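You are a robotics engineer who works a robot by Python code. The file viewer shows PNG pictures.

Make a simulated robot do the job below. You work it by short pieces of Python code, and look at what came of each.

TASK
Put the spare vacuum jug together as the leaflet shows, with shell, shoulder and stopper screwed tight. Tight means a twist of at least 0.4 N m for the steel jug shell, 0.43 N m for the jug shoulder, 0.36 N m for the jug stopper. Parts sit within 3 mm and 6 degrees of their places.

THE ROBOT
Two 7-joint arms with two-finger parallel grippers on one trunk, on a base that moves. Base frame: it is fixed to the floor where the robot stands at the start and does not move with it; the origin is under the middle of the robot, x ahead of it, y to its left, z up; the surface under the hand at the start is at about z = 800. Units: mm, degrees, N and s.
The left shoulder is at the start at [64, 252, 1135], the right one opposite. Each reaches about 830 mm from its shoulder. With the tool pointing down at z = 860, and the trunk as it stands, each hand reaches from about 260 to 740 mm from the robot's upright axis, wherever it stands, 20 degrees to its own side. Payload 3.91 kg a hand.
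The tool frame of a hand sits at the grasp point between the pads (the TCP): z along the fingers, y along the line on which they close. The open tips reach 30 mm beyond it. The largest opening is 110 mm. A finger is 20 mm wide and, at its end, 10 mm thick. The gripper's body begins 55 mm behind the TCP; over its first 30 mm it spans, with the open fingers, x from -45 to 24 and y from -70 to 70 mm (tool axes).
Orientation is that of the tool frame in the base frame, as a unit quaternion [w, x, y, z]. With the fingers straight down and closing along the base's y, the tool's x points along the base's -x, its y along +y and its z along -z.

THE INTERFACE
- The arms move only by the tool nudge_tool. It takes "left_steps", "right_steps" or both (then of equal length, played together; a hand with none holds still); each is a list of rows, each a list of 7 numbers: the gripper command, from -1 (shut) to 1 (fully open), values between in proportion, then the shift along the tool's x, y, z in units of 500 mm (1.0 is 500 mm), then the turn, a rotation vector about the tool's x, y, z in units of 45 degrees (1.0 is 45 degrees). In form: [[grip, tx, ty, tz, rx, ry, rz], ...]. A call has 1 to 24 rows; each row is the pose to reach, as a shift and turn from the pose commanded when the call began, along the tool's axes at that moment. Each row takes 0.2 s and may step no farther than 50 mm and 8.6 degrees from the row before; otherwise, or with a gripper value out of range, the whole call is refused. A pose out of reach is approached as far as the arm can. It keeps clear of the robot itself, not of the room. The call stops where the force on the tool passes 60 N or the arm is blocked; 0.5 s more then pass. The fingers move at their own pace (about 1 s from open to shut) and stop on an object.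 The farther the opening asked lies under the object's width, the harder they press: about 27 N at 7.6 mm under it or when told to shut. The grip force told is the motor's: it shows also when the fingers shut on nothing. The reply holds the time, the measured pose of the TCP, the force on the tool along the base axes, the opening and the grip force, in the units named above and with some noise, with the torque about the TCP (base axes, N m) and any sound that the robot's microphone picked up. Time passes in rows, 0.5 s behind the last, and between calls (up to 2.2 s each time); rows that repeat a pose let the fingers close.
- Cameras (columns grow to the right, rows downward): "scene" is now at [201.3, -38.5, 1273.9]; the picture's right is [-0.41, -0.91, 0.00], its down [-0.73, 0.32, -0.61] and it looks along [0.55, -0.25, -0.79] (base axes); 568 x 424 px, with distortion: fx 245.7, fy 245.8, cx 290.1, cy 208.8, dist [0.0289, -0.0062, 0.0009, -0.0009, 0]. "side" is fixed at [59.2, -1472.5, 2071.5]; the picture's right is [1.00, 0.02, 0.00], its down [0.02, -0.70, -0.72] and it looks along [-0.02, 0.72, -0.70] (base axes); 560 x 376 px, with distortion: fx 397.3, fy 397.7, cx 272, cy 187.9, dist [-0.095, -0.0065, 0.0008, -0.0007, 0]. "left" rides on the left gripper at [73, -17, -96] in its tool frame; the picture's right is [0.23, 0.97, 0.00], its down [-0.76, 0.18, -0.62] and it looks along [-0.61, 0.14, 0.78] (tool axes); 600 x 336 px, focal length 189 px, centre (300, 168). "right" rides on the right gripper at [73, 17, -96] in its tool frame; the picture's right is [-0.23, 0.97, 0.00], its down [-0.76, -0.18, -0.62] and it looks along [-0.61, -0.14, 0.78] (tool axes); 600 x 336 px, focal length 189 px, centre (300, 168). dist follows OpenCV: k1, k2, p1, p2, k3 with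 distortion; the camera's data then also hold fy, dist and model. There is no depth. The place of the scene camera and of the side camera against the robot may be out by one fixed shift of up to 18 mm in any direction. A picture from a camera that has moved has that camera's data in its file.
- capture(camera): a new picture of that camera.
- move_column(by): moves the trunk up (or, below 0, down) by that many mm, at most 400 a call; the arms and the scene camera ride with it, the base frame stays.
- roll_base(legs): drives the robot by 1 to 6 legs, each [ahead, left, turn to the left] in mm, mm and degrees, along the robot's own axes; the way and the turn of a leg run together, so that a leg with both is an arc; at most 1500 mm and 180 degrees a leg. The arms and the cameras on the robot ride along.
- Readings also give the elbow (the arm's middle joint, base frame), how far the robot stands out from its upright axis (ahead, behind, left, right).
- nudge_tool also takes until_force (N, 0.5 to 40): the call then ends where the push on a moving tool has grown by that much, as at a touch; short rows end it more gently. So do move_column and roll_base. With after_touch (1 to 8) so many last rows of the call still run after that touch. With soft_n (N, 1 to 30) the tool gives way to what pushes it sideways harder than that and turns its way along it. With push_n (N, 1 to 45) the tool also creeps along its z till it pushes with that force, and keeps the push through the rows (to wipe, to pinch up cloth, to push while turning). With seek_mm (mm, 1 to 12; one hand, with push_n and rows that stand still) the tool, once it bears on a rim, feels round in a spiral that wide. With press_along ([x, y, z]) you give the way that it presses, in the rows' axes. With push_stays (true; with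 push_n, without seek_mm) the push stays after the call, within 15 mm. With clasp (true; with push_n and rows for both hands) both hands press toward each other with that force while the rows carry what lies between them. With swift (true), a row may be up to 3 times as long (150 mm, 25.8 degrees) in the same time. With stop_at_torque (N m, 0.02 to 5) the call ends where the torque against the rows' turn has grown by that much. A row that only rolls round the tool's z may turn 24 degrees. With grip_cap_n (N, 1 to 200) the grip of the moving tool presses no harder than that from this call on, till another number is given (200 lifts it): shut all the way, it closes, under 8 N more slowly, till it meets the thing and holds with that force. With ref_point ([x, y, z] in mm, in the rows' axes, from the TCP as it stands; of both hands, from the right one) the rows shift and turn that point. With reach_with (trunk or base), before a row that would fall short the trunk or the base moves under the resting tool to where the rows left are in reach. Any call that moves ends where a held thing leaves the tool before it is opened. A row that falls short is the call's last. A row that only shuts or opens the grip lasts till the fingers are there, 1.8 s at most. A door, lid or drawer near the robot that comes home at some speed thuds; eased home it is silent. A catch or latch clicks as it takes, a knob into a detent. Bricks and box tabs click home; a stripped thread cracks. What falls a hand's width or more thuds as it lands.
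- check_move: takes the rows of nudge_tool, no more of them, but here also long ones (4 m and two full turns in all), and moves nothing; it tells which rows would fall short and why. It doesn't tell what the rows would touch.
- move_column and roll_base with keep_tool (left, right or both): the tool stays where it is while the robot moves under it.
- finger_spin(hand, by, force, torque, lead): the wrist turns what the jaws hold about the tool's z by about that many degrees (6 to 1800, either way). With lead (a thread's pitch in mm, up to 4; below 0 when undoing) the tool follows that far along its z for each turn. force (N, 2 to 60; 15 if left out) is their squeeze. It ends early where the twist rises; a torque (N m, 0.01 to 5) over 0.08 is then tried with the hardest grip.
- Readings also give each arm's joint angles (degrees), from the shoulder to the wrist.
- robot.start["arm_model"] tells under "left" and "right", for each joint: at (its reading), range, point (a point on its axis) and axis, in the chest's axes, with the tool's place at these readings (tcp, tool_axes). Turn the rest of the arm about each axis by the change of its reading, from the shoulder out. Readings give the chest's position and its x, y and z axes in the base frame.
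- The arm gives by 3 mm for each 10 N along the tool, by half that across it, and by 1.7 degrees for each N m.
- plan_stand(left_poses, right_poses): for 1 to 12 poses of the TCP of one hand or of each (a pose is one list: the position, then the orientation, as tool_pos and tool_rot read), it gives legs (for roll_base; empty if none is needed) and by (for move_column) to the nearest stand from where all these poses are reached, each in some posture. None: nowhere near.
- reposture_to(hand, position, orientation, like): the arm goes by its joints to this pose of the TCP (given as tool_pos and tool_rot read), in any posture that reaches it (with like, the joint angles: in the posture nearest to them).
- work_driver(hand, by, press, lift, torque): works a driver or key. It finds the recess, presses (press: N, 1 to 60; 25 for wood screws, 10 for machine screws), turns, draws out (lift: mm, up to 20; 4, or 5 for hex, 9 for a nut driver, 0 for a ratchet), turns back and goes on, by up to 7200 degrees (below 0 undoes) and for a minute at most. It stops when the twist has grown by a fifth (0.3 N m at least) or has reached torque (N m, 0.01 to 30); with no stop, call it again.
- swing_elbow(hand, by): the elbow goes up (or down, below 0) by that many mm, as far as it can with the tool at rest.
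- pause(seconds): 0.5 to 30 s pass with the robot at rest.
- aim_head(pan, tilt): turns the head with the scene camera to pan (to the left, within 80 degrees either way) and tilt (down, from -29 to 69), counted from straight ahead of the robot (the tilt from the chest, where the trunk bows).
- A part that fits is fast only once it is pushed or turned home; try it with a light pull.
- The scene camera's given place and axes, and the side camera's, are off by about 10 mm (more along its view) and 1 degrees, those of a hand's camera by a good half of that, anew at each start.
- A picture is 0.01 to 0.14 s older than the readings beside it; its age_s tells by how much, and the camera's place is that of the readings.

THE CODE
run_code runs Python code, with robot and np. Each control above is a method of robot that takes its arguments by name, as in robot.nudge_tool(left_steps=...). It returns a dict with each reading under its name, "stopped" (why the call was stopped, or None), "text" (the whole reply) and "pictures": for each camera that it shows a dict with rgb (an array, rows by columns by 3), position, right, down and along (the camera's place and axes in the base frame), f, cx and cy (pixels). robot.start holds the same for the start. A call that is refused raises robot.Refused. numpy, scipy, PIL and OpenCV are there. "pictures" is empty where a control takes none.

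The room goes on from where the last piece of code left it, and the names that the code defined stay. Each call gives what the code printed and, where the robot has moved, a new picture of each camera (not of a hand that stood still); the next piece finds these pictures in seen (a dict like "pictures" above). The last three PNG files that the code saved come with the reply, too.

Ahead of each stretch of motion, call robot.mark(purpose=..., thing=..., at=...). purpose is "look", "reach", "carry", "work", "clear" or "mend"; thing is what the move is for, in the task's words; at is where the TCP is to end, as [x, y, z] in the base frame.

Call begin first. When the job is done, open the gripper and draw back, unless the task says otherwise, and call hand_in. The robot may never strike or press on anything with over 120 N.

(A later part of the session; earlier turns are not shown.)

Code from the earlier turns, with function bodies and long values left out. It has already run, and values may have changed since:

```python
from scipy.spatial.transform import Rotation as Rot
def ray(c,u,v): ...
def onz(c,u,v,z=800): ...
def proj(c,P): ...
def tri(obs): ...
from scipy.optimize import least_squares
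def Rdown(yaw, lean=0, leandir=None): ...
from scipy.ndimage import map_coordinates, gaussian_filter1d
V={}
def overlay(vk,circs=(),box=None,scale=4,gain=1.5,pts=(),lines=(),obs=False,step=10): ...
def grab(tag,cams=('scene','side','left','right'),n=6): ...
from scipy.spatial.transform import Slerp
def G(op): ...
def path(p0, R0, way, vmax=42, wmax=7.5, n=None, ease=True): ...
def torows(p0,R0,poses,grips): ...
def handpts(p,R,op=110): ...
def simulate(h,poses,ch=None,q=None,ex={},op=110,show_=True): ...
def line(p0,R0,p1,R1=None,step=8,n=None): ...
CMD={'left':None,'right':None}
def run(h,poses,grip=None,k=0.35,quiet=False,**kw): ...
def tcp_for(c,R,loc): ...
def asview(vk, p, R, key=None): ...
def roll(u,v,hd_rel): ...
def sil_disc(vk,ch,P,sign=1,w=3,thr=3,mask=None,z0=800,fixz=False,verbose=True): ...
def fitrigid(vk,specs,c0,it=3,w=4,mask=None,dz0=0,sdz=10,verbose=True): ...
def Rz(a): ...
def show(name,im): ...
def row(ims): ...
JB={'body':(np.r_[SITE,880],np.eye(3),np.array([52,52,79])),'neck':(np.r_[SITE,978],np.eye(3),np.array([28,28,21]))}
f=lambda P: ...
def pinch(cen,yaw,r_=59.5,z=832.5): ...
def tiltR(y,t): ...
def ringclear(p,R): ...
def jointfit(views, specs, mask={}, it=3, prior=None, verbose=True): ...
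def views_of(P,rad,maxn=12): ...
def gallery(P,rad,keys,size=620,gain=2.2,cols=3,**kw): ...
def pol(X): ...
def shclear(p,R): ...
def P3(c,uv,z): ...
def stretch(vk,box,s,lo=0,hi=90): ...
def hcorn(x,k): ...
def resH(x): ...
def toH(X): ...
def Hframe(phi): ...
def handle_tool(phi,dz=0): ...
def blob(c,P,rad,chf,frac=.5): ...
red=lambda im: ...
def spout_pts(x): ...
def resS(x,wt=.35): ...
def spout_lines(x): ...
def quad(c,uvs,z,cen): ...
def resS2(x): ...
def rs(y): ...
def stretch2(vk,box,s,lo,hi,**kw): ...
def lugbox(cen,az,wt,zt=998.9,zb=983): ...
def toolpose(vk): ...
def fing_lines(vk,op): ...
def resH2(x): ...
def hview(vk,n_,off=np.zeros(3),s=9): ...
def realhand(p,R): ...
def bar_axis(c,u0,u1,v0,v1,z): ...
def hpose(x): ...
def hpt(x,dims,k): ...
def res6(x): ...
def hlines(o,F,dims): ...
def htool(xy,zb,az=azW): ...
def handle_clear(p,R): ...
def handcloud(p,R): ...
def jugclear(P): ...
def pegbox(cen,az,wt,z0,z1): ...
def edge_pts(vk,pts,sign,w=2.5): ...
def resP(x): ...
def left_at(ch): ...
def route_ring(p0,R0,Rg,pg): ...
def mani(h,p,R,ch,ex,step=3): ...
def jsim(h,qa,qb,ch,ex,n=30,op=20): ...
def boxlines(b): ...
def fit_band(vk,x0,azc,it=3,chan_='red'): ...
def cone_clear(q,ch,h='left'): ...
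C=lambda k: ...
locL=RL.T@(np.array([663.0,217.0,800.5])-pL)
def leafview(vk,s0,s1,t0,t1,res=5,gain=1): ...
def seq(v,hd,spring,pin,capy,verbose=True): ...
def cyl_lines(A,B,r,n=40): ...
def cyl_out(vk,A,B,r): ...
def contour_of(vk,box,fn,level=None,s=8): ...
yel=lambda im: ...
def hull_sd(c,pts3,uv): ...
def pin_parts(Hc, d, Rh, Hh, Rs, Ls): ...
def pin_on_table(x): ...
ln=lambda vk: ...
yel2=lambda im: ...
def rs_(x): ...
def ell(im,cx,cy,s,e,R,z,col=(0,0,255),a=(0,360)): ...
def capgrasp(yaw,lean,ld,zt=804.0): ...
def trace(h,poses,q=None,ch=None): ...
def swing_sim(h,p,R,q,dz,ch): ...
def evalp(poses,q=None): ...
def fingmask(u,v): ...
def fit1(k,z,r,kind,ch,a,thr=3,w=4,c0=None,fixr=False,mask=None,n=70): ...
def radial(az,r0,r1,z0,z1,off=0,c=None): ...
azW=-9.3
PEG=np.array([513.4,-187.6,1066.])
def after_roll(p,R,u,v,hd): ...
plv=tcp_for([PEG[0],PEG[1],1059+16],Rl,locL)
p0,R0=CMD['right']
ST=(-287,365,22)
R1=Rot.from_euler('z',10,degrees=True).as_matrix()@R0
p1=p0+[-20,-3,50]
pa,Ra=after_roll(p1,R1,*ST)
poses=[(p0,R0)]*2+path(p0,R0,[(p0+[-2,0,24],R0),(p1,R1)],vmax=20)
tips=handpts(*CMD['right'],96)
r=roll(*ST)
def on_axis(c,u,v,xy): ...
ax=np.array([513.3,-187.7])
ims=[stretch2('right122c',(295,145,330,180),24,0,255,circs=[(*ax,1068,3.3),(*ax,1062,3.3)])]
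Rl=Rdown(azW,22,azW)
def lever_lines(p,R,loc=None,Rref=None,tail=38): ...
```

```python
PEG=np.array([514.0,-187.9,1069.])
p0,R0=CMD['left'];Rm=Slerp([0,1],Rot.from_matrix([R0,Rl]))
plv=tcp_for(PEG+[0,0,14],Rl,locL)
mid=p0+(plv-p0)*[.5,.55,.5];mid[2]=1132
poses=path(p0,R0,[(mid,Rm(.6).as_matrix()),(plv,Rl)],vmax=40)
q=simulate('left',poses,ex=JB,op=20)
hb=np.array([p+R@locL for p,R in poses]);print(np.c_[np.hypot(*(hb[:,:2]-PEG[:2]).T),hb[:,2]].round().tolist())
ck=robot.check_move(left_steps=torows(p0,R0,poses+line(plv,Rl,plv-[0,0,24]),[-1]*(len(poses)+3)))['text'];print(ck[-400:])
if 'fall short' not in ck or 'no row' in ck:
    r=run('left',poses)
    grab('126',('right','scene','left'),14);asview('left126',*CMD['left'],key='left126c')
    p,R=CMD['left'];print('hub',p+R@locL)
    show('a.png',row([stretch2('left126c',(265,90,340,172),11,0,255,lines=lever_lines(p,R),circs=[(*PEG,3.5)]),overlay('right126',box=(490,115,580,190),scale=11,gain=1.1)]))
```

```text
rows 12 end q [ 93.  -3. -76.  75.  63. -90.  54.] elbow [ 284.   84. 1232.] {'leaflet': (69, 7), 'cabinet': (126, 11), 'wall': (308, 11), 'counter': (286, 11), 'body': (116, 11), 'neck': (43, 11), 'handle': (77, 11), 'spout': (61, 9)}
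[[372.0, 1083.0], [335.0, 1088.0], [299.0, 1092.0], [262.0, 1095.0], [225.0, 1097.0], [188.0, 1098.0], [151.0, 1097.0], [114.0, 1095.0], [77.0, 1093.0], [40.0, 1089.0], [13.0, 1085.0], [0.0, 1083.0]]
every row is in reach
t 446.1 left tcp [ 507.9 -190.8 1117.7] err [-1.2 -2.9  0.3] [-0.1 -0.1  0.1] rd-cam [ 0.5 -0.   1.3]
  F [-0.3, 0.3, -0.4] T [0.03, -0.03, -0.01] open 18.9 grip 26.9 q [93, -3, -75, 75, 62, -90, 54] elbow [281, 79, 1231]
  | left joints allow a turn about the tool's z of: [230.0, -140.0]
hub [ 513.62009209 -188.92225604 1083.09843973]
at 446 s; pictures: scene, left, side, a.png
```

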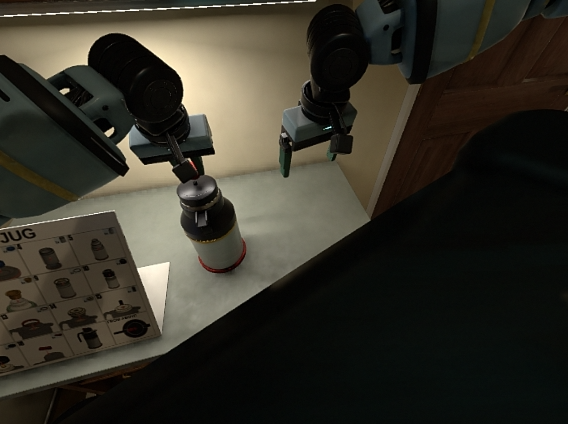

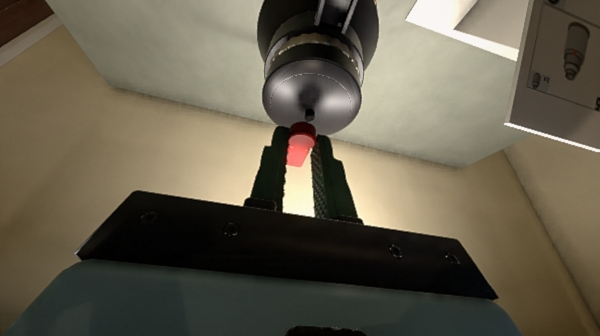

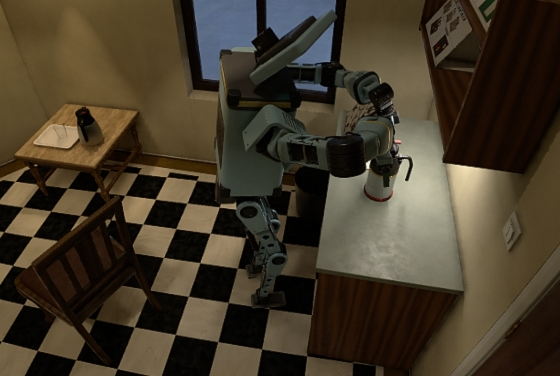

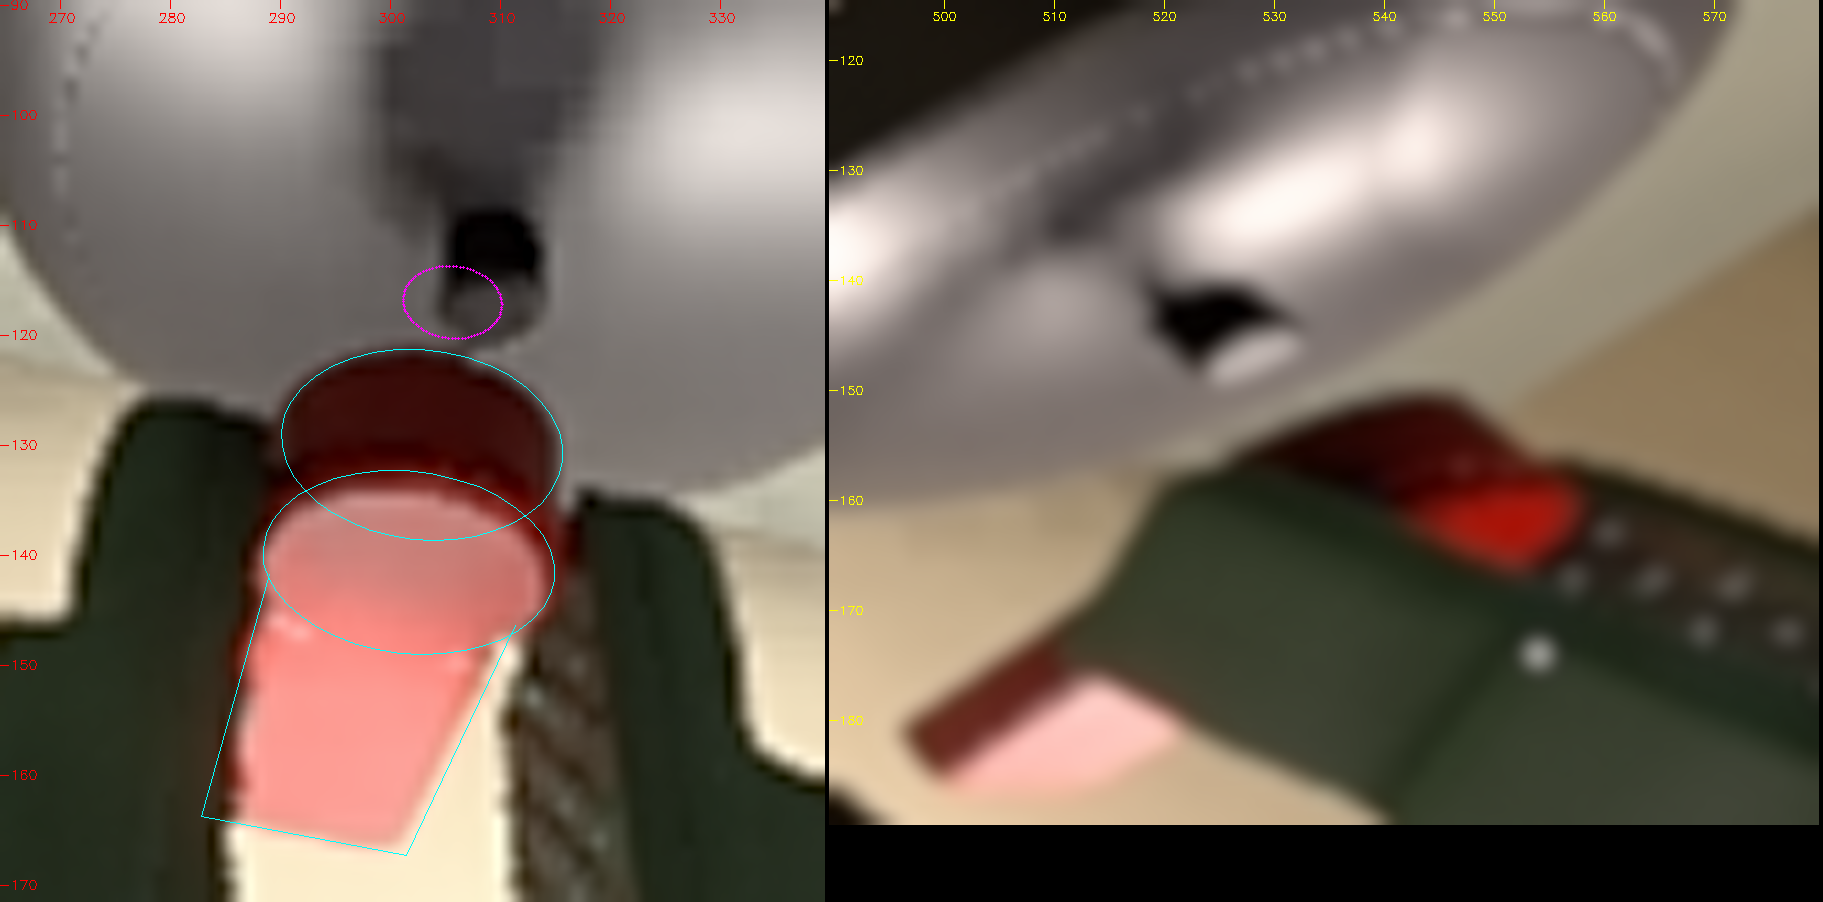

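```python
cL=C('left126c');cR=C('right126')
PL=onz(cL,309.1,118.0,1069);print('peg from left at z=1069',PL)
Pt,res=tri([(cL,309.1,118.0),(cR,527.6,146.9)]);print('tri',Pt,res)
Pd=sil_disc('left126c','g',[PL[0],PL[1],1056,39.3],sign=-1,w=3,thr=4,z0=1039,mask=lambda u,v:(v>95 and not 272<u<332))
p,R=CMD['left'];H=p+R@locL;print('hub',H)
ims=[stretch2('right126',(490,130,570,192),23,0,220,lines=lever_lines(p,R),circs=[(*Pt,3.5)])]
show('a.png',ims[0])
show('b.png',stretch2('left126c',(285,100,325,155),20,0,150,lines=lever_lines(p,R)[:2],circs=[(*PL,3.5),(PL[0],PL[1],1063,3.5)]))
```

```text
peg from left at z=1069 [ 514.59152986 -185.13782516 1069.        ]
tri [ 516.75450987 -185.15808349 1067.55488282] [np.float64(0.5009336298074081), np.float64(0.5009336298072604)]
left126c [ 513.36 -185.32 1056.     39.49] [29] 0.09
hub [ 513.62009209 -188.92225604 1083.09843973]
at 446 s; pictures: a.png, b.png
```

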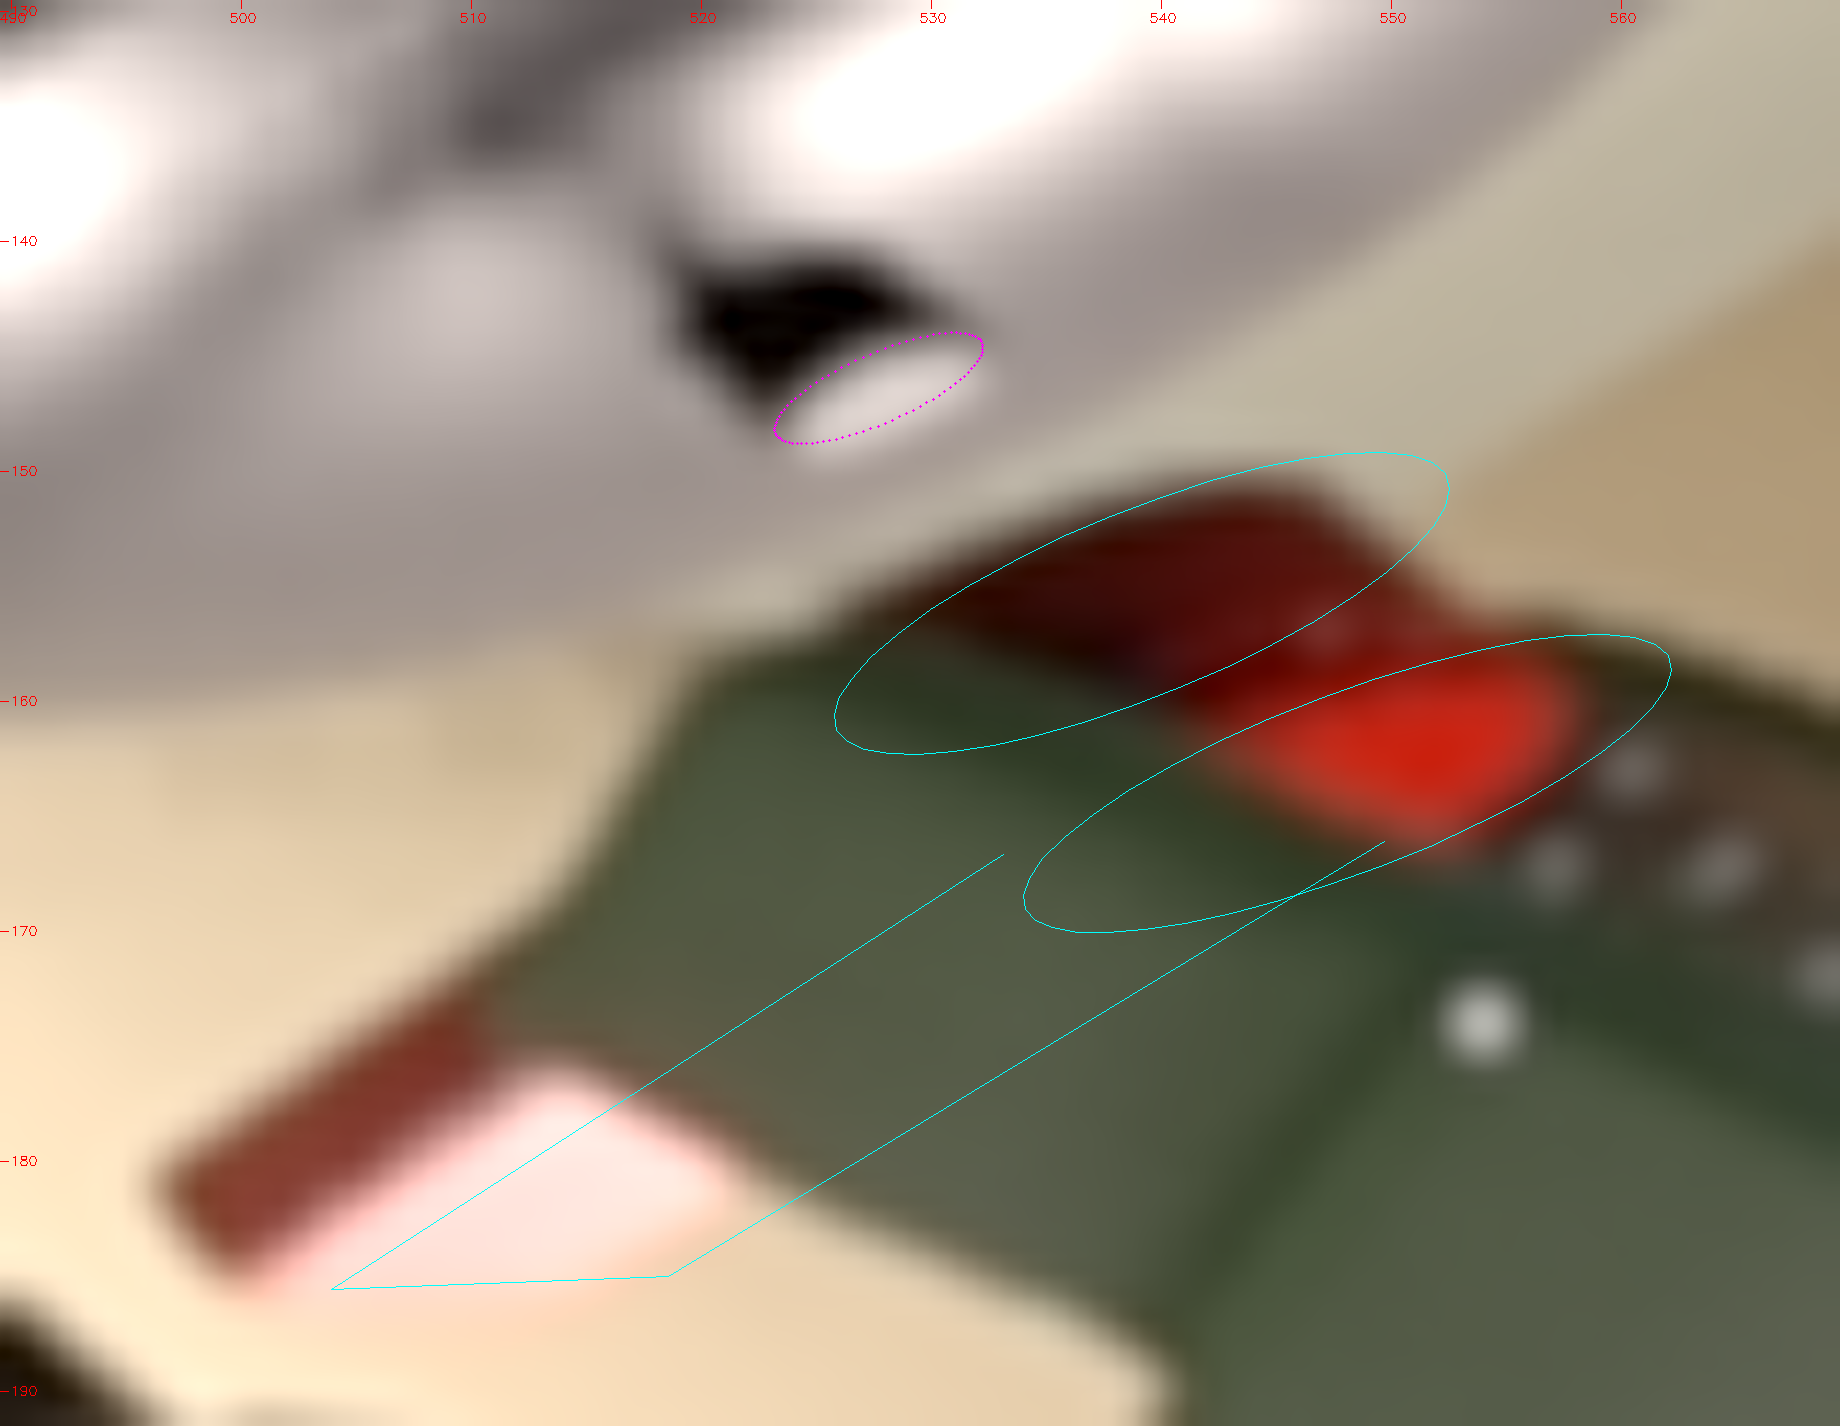

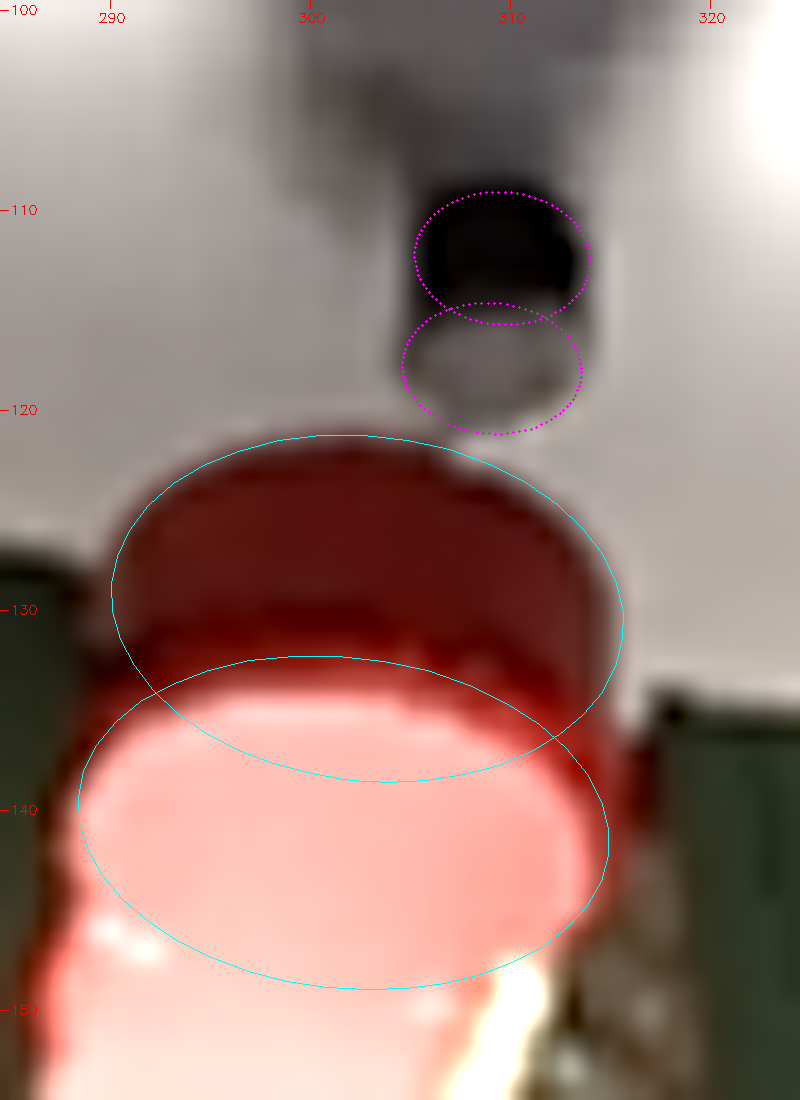

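```python
hL=proj(cL,H)[0]+[-.35,0.1];hR=proj(cR,H)[0]+[-4.3,1.1]
Ht,r1=tri([(cL,*hL),(cR,*hR)]);Pt,r2=tri([(cL,309.15,117.9),(cR,528.0,147.3)])
print(Ht,r1,Pt,r2,'offset',Pt-Ht,'left only',PL-H)
# lever's pitch from the right picture: tail corner against hub
def lever_lines2(Hc,pitch,az=azW,tail=38):
    Rr=Rot.from_euler('ZY',[az,-pitch],degrees=True).as_matrix()
    t=np.linspace(0,2*np.pi,40);L=[np.c_[np.cos(t)*9.5,np.sin(t)*9.5,0*t+h] for h in(0,10.3)]
    for h in (3.5,9): L.append(np.array([[5,8.5,h],[tail,8.5,h],[tail,-8.5,h],[5,-8.5,h]]))
    return [Hc+x@Rr.T for x in L]
Hr=on_axis(cR,*hR,Ht[:2])
show('a.png',stretch2('right126',(490,130,570,192),16,0,220,lines=lever_lines2(Hr,0)))
sp=np.array([onz(cL,u,v,1031) for u,v in []]) 
show('b.png',overlay('left126c',box=(250,0,390,175),scale=6,gain=1.6,lines=[radial(azW+180,45,75,1031,1031,off=o,c=PL[:2]) for o in(-9,9)]))
```

```text
[ 516.5065159  -189.24962166 1081.32298908] [np.float64(0.4541962125834306), np.float64(0.45419621258324533)] [ 516.57297229 -185.17443763 1067.96476317] [np.float64(0.7475982060279381), np.float64(0.7475982060279132)] offset [  0.06645639   4.07518403 -13.35822591] left only [  0.97143777   3.78443088 -14.09843973]
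at 446 s; pictures: a.png, b.png
```

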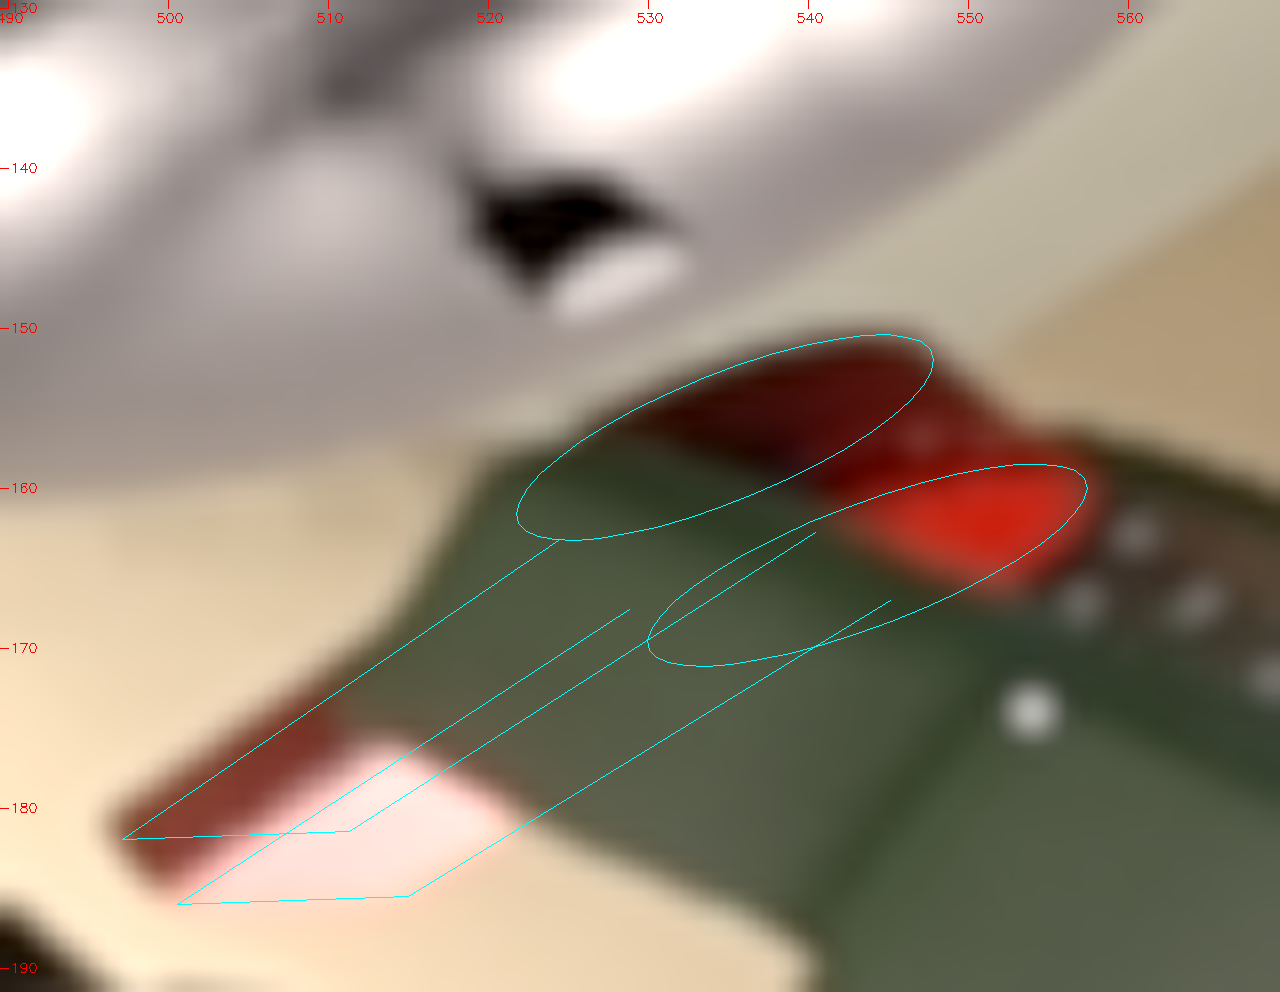

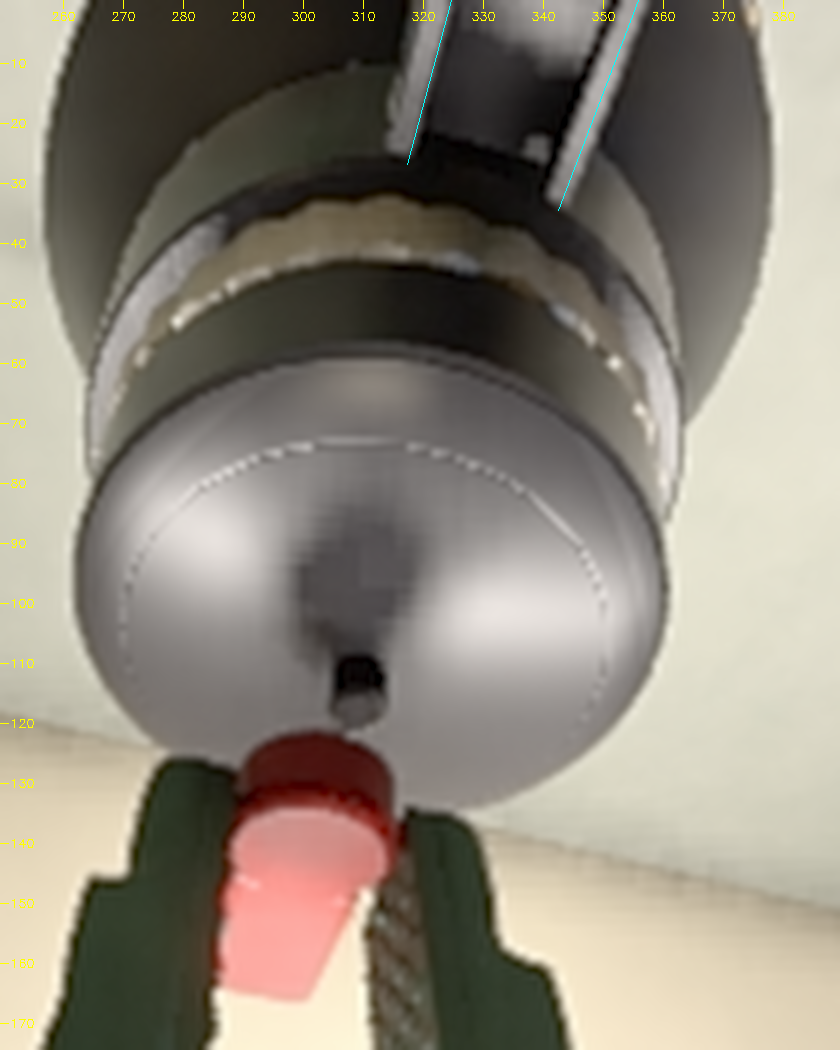

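```python
p0,R0=CMD['left'];R1=Rot.from_euler('z',0.5,degrees=True).as_matrix()@R0
p1=tcp_for(p0+R0@locL+[0.3,3.8,-10.2],R1,locL)
r=run('left',path(p0,R0,[(p1,R1)],vmax=5),k=0)
grab('127',('right','left'),14);asview('left127',*CMD['left'],key='left127c')
p,R=CMD['left'];H=p+R@locL;print('hub',H)
cL0=cL;cL=C('left127c');cR=C('right127')
# the cap's outline in both left pictures gives the peg's place
def capfit(k,c0):
    return sil_disc(k,'g',[c0[0],c0[1],1056,39.45],sign=-1,w=4,thr=4,z0=1039,mask=lambda u,v:(v>92 and not 268<u<336),fixz=True)
def cap2(k,c0):
    return fitrigid(k,[[1039,39.2,'+','g',(azW+180-50,azW+180+50),5],[1056,39.45,'+','g',(azW+35,azW+110),4],[1056,39.45,'+','g',(azW-110,azW-35),4]],c0,dz0=0,sdz=3,w=4,mask=lambda u,v:not(v>115 and 266<u<338))
a=cap2('left126c',PL);b_=cap2('left127c',PL)
show('a.png',row([stretch2('left127c',(280,105,330,160),16,0,170,lines=lever_lines(p,R)[:2],circs=[(H[0],H[1],1063,3.5)]),stretch2('right127',(500,125,560,175),17,0,220)]))
```

```text
t 447.1 left tcp [ 507.1 -185.2 1107.5] err [-1.8 -0.1  0.1] [-0.1 -0.1 -0. ] rd-cam [2.2 0.3 1.3]
  F [0.5, 0.3, -0.4] T [0.0, 0.0, 0.05] open 18.9 grip 26.7 q [92, -2, -76, 75, 62, -89, 54] elbow [286, 89, 1226]
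  | left joints allow a turn about the tool's z of: [230.0, -140.0]
hub [ 513.92009209 -185.12225604 1072.89843973]
left126c centre [ 513.77 -185.3 ] dz -0.11 n [59, 42, 42] mean res [0.11, -0.03, 0.05] rms 0.35
left127c centre [ 512.62 -186.97] dz -0.48 n [59, 35, 54] mean res [0.06, 0.01, 0.01] rms 0.28
at 447 s; pictures: scene, left, side, a.png
```

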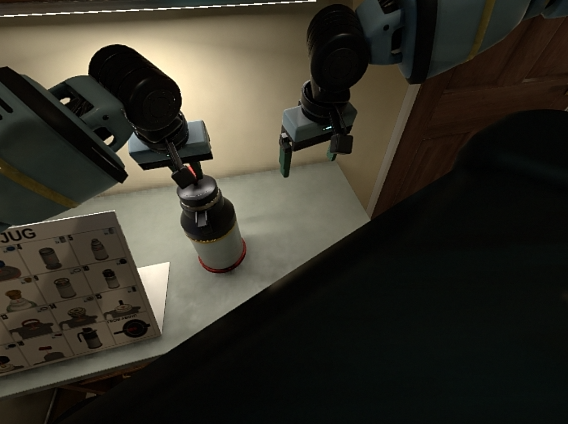

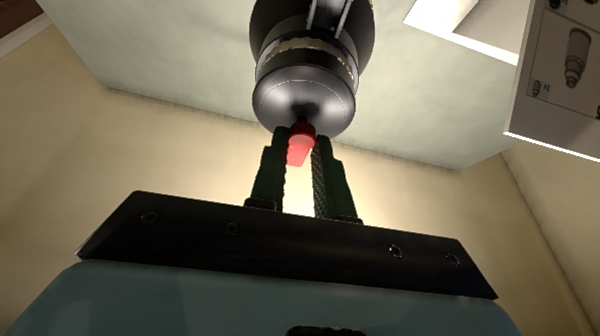

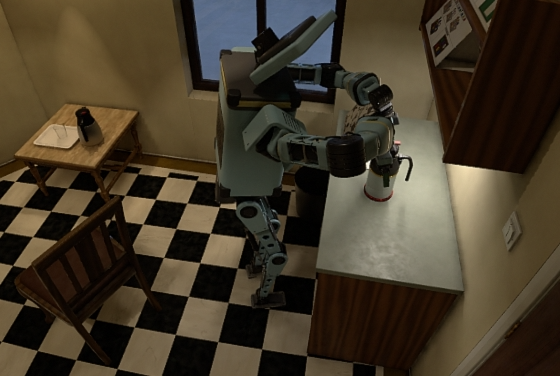

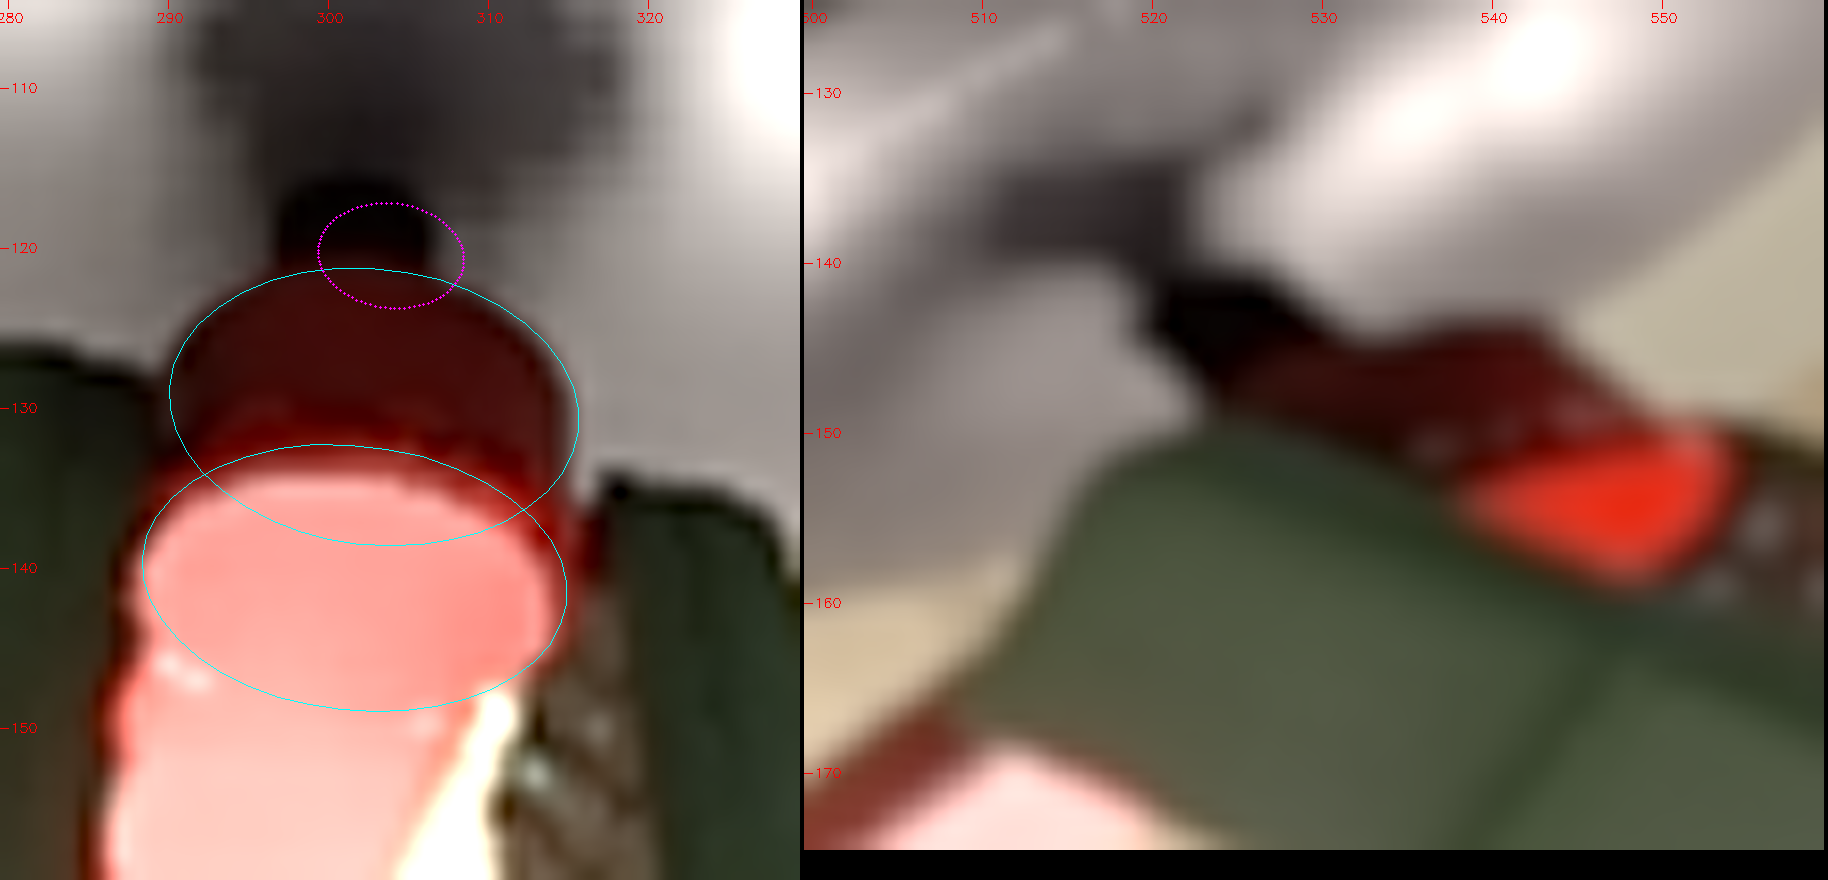

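```python
def match(k0,k1,box,guess=(0,0),rad=3):
    A=V[k0]['rgbf'] if 'rgbf' in V[k0] else V[k0]['rgb'].astype(float);B=V[k1]['rgbf'] if 'rgbf' in V[k1] else V[k1]['rgb'].astype(float)
    yy,xx=np.mgrid[box[1]:box[3],box[0]:box[2]].astype(float);a=A[box[1]:box[3],box[0]:box[2]];a=(a-a.mean())/a.std()
    def f(d):
        b=np.stack([map_coordinates(B[...,i],[yy+d[1],xx+d[0]],order=3) for i in range(3)],-1);b=(b-b.mean())/b.std();return (a-b).ravel()
    s=least_squares(f,guess,diff_step=None,x_scale=1);return s.x.round(2),np.sqrt(np.mean(s.fun**2)).round(3)
dH=match('right126','right127',(540,153,562,170),(-4.,-7.));dC=match('right126','right127',(462,125,485,158),(0.01,0.01));print(dH,dC)
dm=np.array([0.3+1.15,3.8+1.67,-10.2+.37]);print('foretold',proj(cR,Ht+dm)-proj(cR,Ht),'commanded only',proj(cR,Ht+[.3,3.8,-10.2])-proj(cR,Ht))
print('per mm',[(proj(cR,Ht+e)-proj(cR,Ht)).round(2) for e in np.eye(3)])
```

```text
(array([-3.84, -7.6 ]), np.float64(0.222)) (array([-0.02, -0.12]), np.float64(0.088))
foretold [[-3.23047957 -6.88194898]] commanded only [[-4.39553658 -7.68190961]]
per mm [array([[-0.82,  0.66]]), array([[ 1.1 , -0.14]]), array([[0.83, 0.75]])]
at 447 s; pictures: none, as the robot has not moved
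```

```python
p0,R0=CMD['left'];p1=p0+[-1.2,-1.3,-2.0]
r=run('left',line(p0,R0,p1,n=2),k=0)
grab('128',('right','left'),14);asview('left128',*CMD['left'],key='left128c')
p,R=CMD['left'];H=p+R@locL;print('hub',H)
c_=cap2('left128c',PL)
H126=np.array([513.62,-188.92,1083.1])
def rel(x,H): return np.array([0.07,4.08,-13.36])+(x-H)-(a-H126)
print('offset from left',rel(c_,H))
dH=match('right126','right128',(540,153,562,170),(-5.,-9.));dC=match('right126','right128',(462,125,485,158),(0.01,0.01));print(dH,dC)
dm=np.array([0.07,4.08,-13.36])-rel(c_,H);print('foretold',proj(cR,Ht+dm)-proj(cR,Ht))
show('a.png',row([stretch2('left128c',(280,105,330,160),16,0,170,lines=lever_lines(p,R)[:2],circs=[(H[0],H[1],1063,3.5)]),stretch2('right128',(500,125,560,175),17,0,220)]))
```

```text
t 447.9 left tcp [ 508.6 -185.1 1104.6] err [ 0.9  1.4 -0.8] [-0.1 -0.2  0. ] rd-cam [ 0.1 -0.9  0.1]
  F [0.1, 0.0, 0.4] T [0.0, -0.01, -0.03] open 18.9 grip 27.3 q [92, -2, -76, 76, 62, -89, 54] elbow [281, 87, 1222]
  | left joints allow a turn about the tool's z of: [230.0, -140.0]
hub [ 512.72009209 -186.42225604 1070.89843973]
left128c centre [ 512.66 -187.91] dz 0.45 n [58, 35, 54] mean res [0.05, -0.01, 0.02] rms 0.24
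offset from left [-0.14104703 -1.03083333 -0.60104265]
(array([ -5.86, -10.54]), np.float64(0.235)) (array([-0.06,  0.05]), np.float64(0.075))
foretold [[-4.95243429 -9.69155744]]
at 448 s; pictures: scene, side, a.png
```

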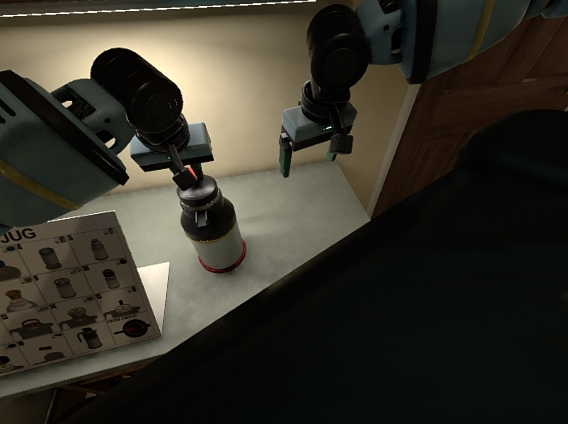

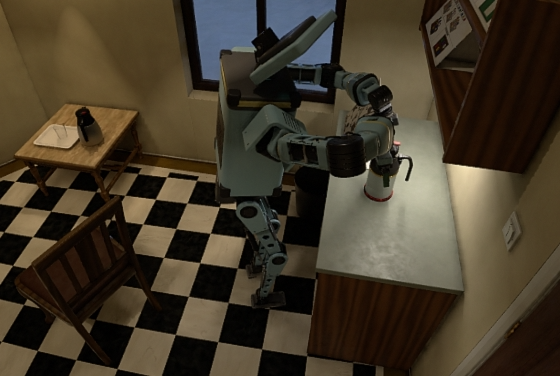

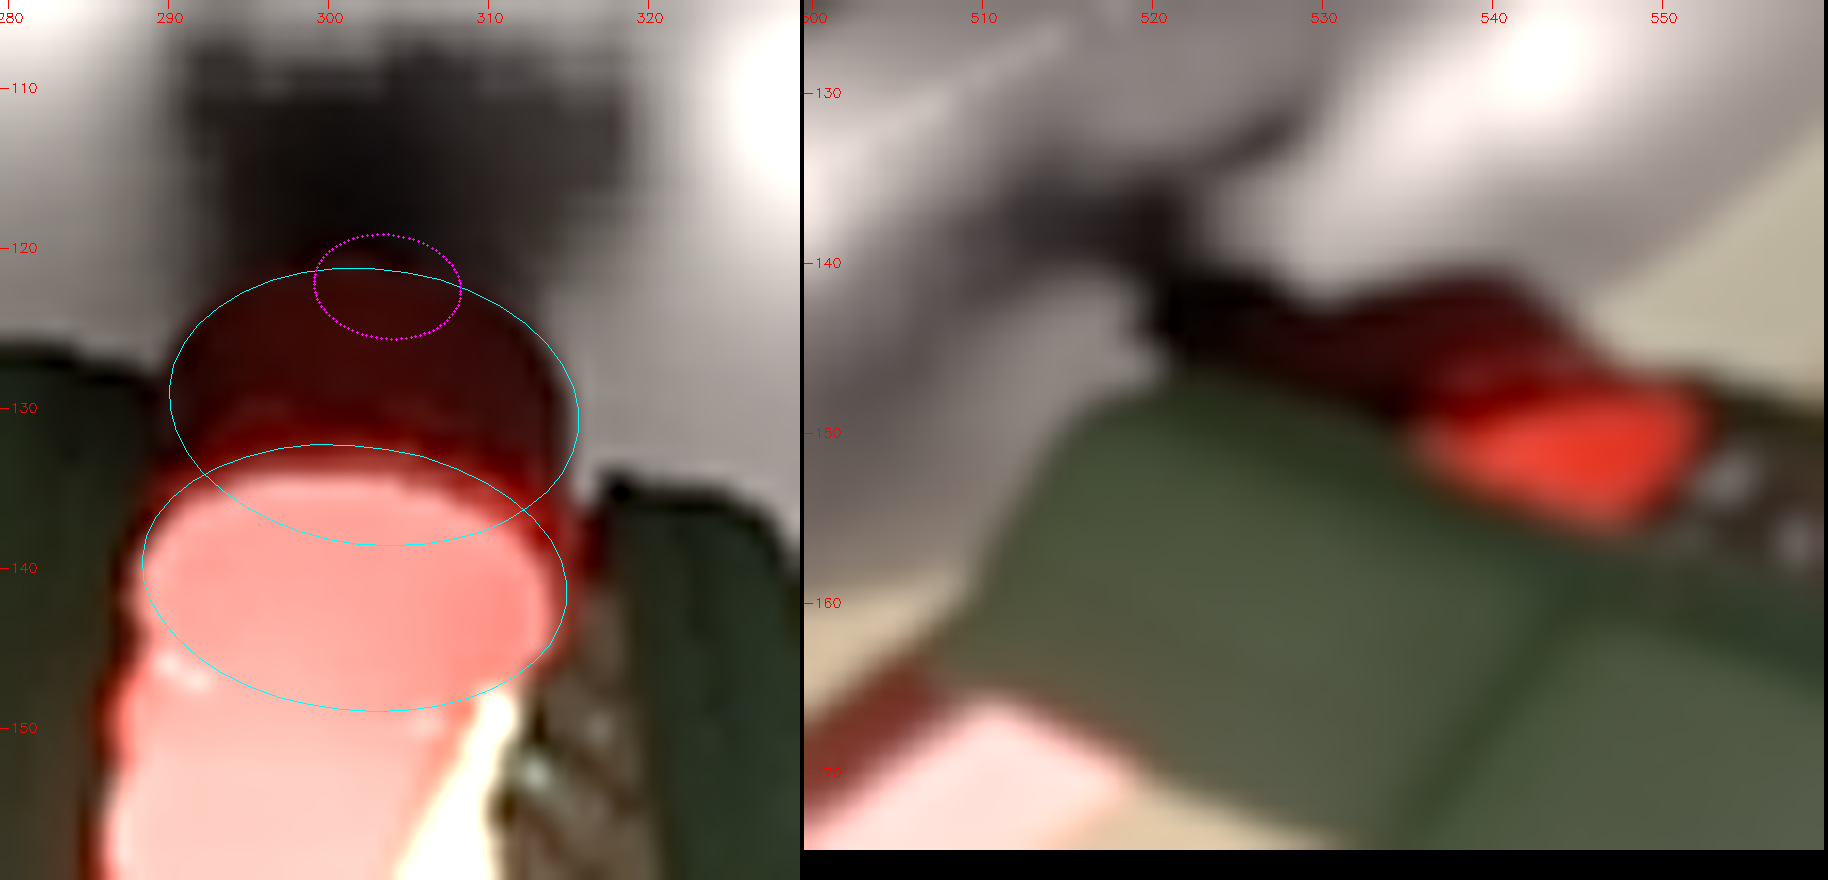

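```python
p0,R0=CMD['left'];pa=p0+[-0.15,-0.9,0]
robot.mark(purpose='work',thing='red thumb lever (press on)',at=(pa-[0,0,6.5]).round(0).tolist())
r=run('left',[(pa,R0)]+line(pa,R0,pa-[0,0,12],step=1.5),until_force=7)
grab('129',('right','left'),14);asview('left129',*CMD['left'],key='left129c')
p,R=CMD['left'];H=p+R@locL;print('hub',H)
c_=cap2('left129c',PL);print('offset from left',rel(c_,H))
dH=match('right126','right129',(540,153,562,170),(-10.,-14.));dC=match('right126','right129',(462,125,485,158),(0.01,0.01));print(dH,dC)
show('a.png',row([stretch2('left129c',(280,105,330,160),16,0,170,lines=lever_lines(p,R)[:2]),stretch2('right129',(490,120,560,175),15,0,220)]))
```

```text
t 450.4 left tcp [ 506.4 -186.4 1098.1] err [-1.1  0.9  4.7] [ 0.  -0.3  0.1] rd-cam [2.  0.5 0.6]
  F [0.0, 0.0, -0.2] T [0.05, -0.03, 0.02] open 18.9 grip 26.7 q [91, -2, -76, 76, 61, -89, 54] elbow [283, 83, 1217]
  | left joints allow a turn about the tool's z of: [230.0, -140.0]
  | heard: snap
  | stopped in row 9 (left hand): the force on the tool changed by as much as was asked; the commanded pose now lies on the row's line, as far along as the tool got
hub [ 512.57009209 -187.32225604 1063.62343973]
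left129c centre [ 512.76 -187.67] dz -0.13 n [58, 36, 54] mean res [0.13, -0.07, 0.03] rms 0.35
offset from left [0.10697143 0.11262772 6.10191413]
(array([-12.68, -15.72]), np.float64(0.352)) (array([-0.15, -0.1 ]), np.float64(0.14))
at 450 s; pictures: scene, left, side, a.png
```

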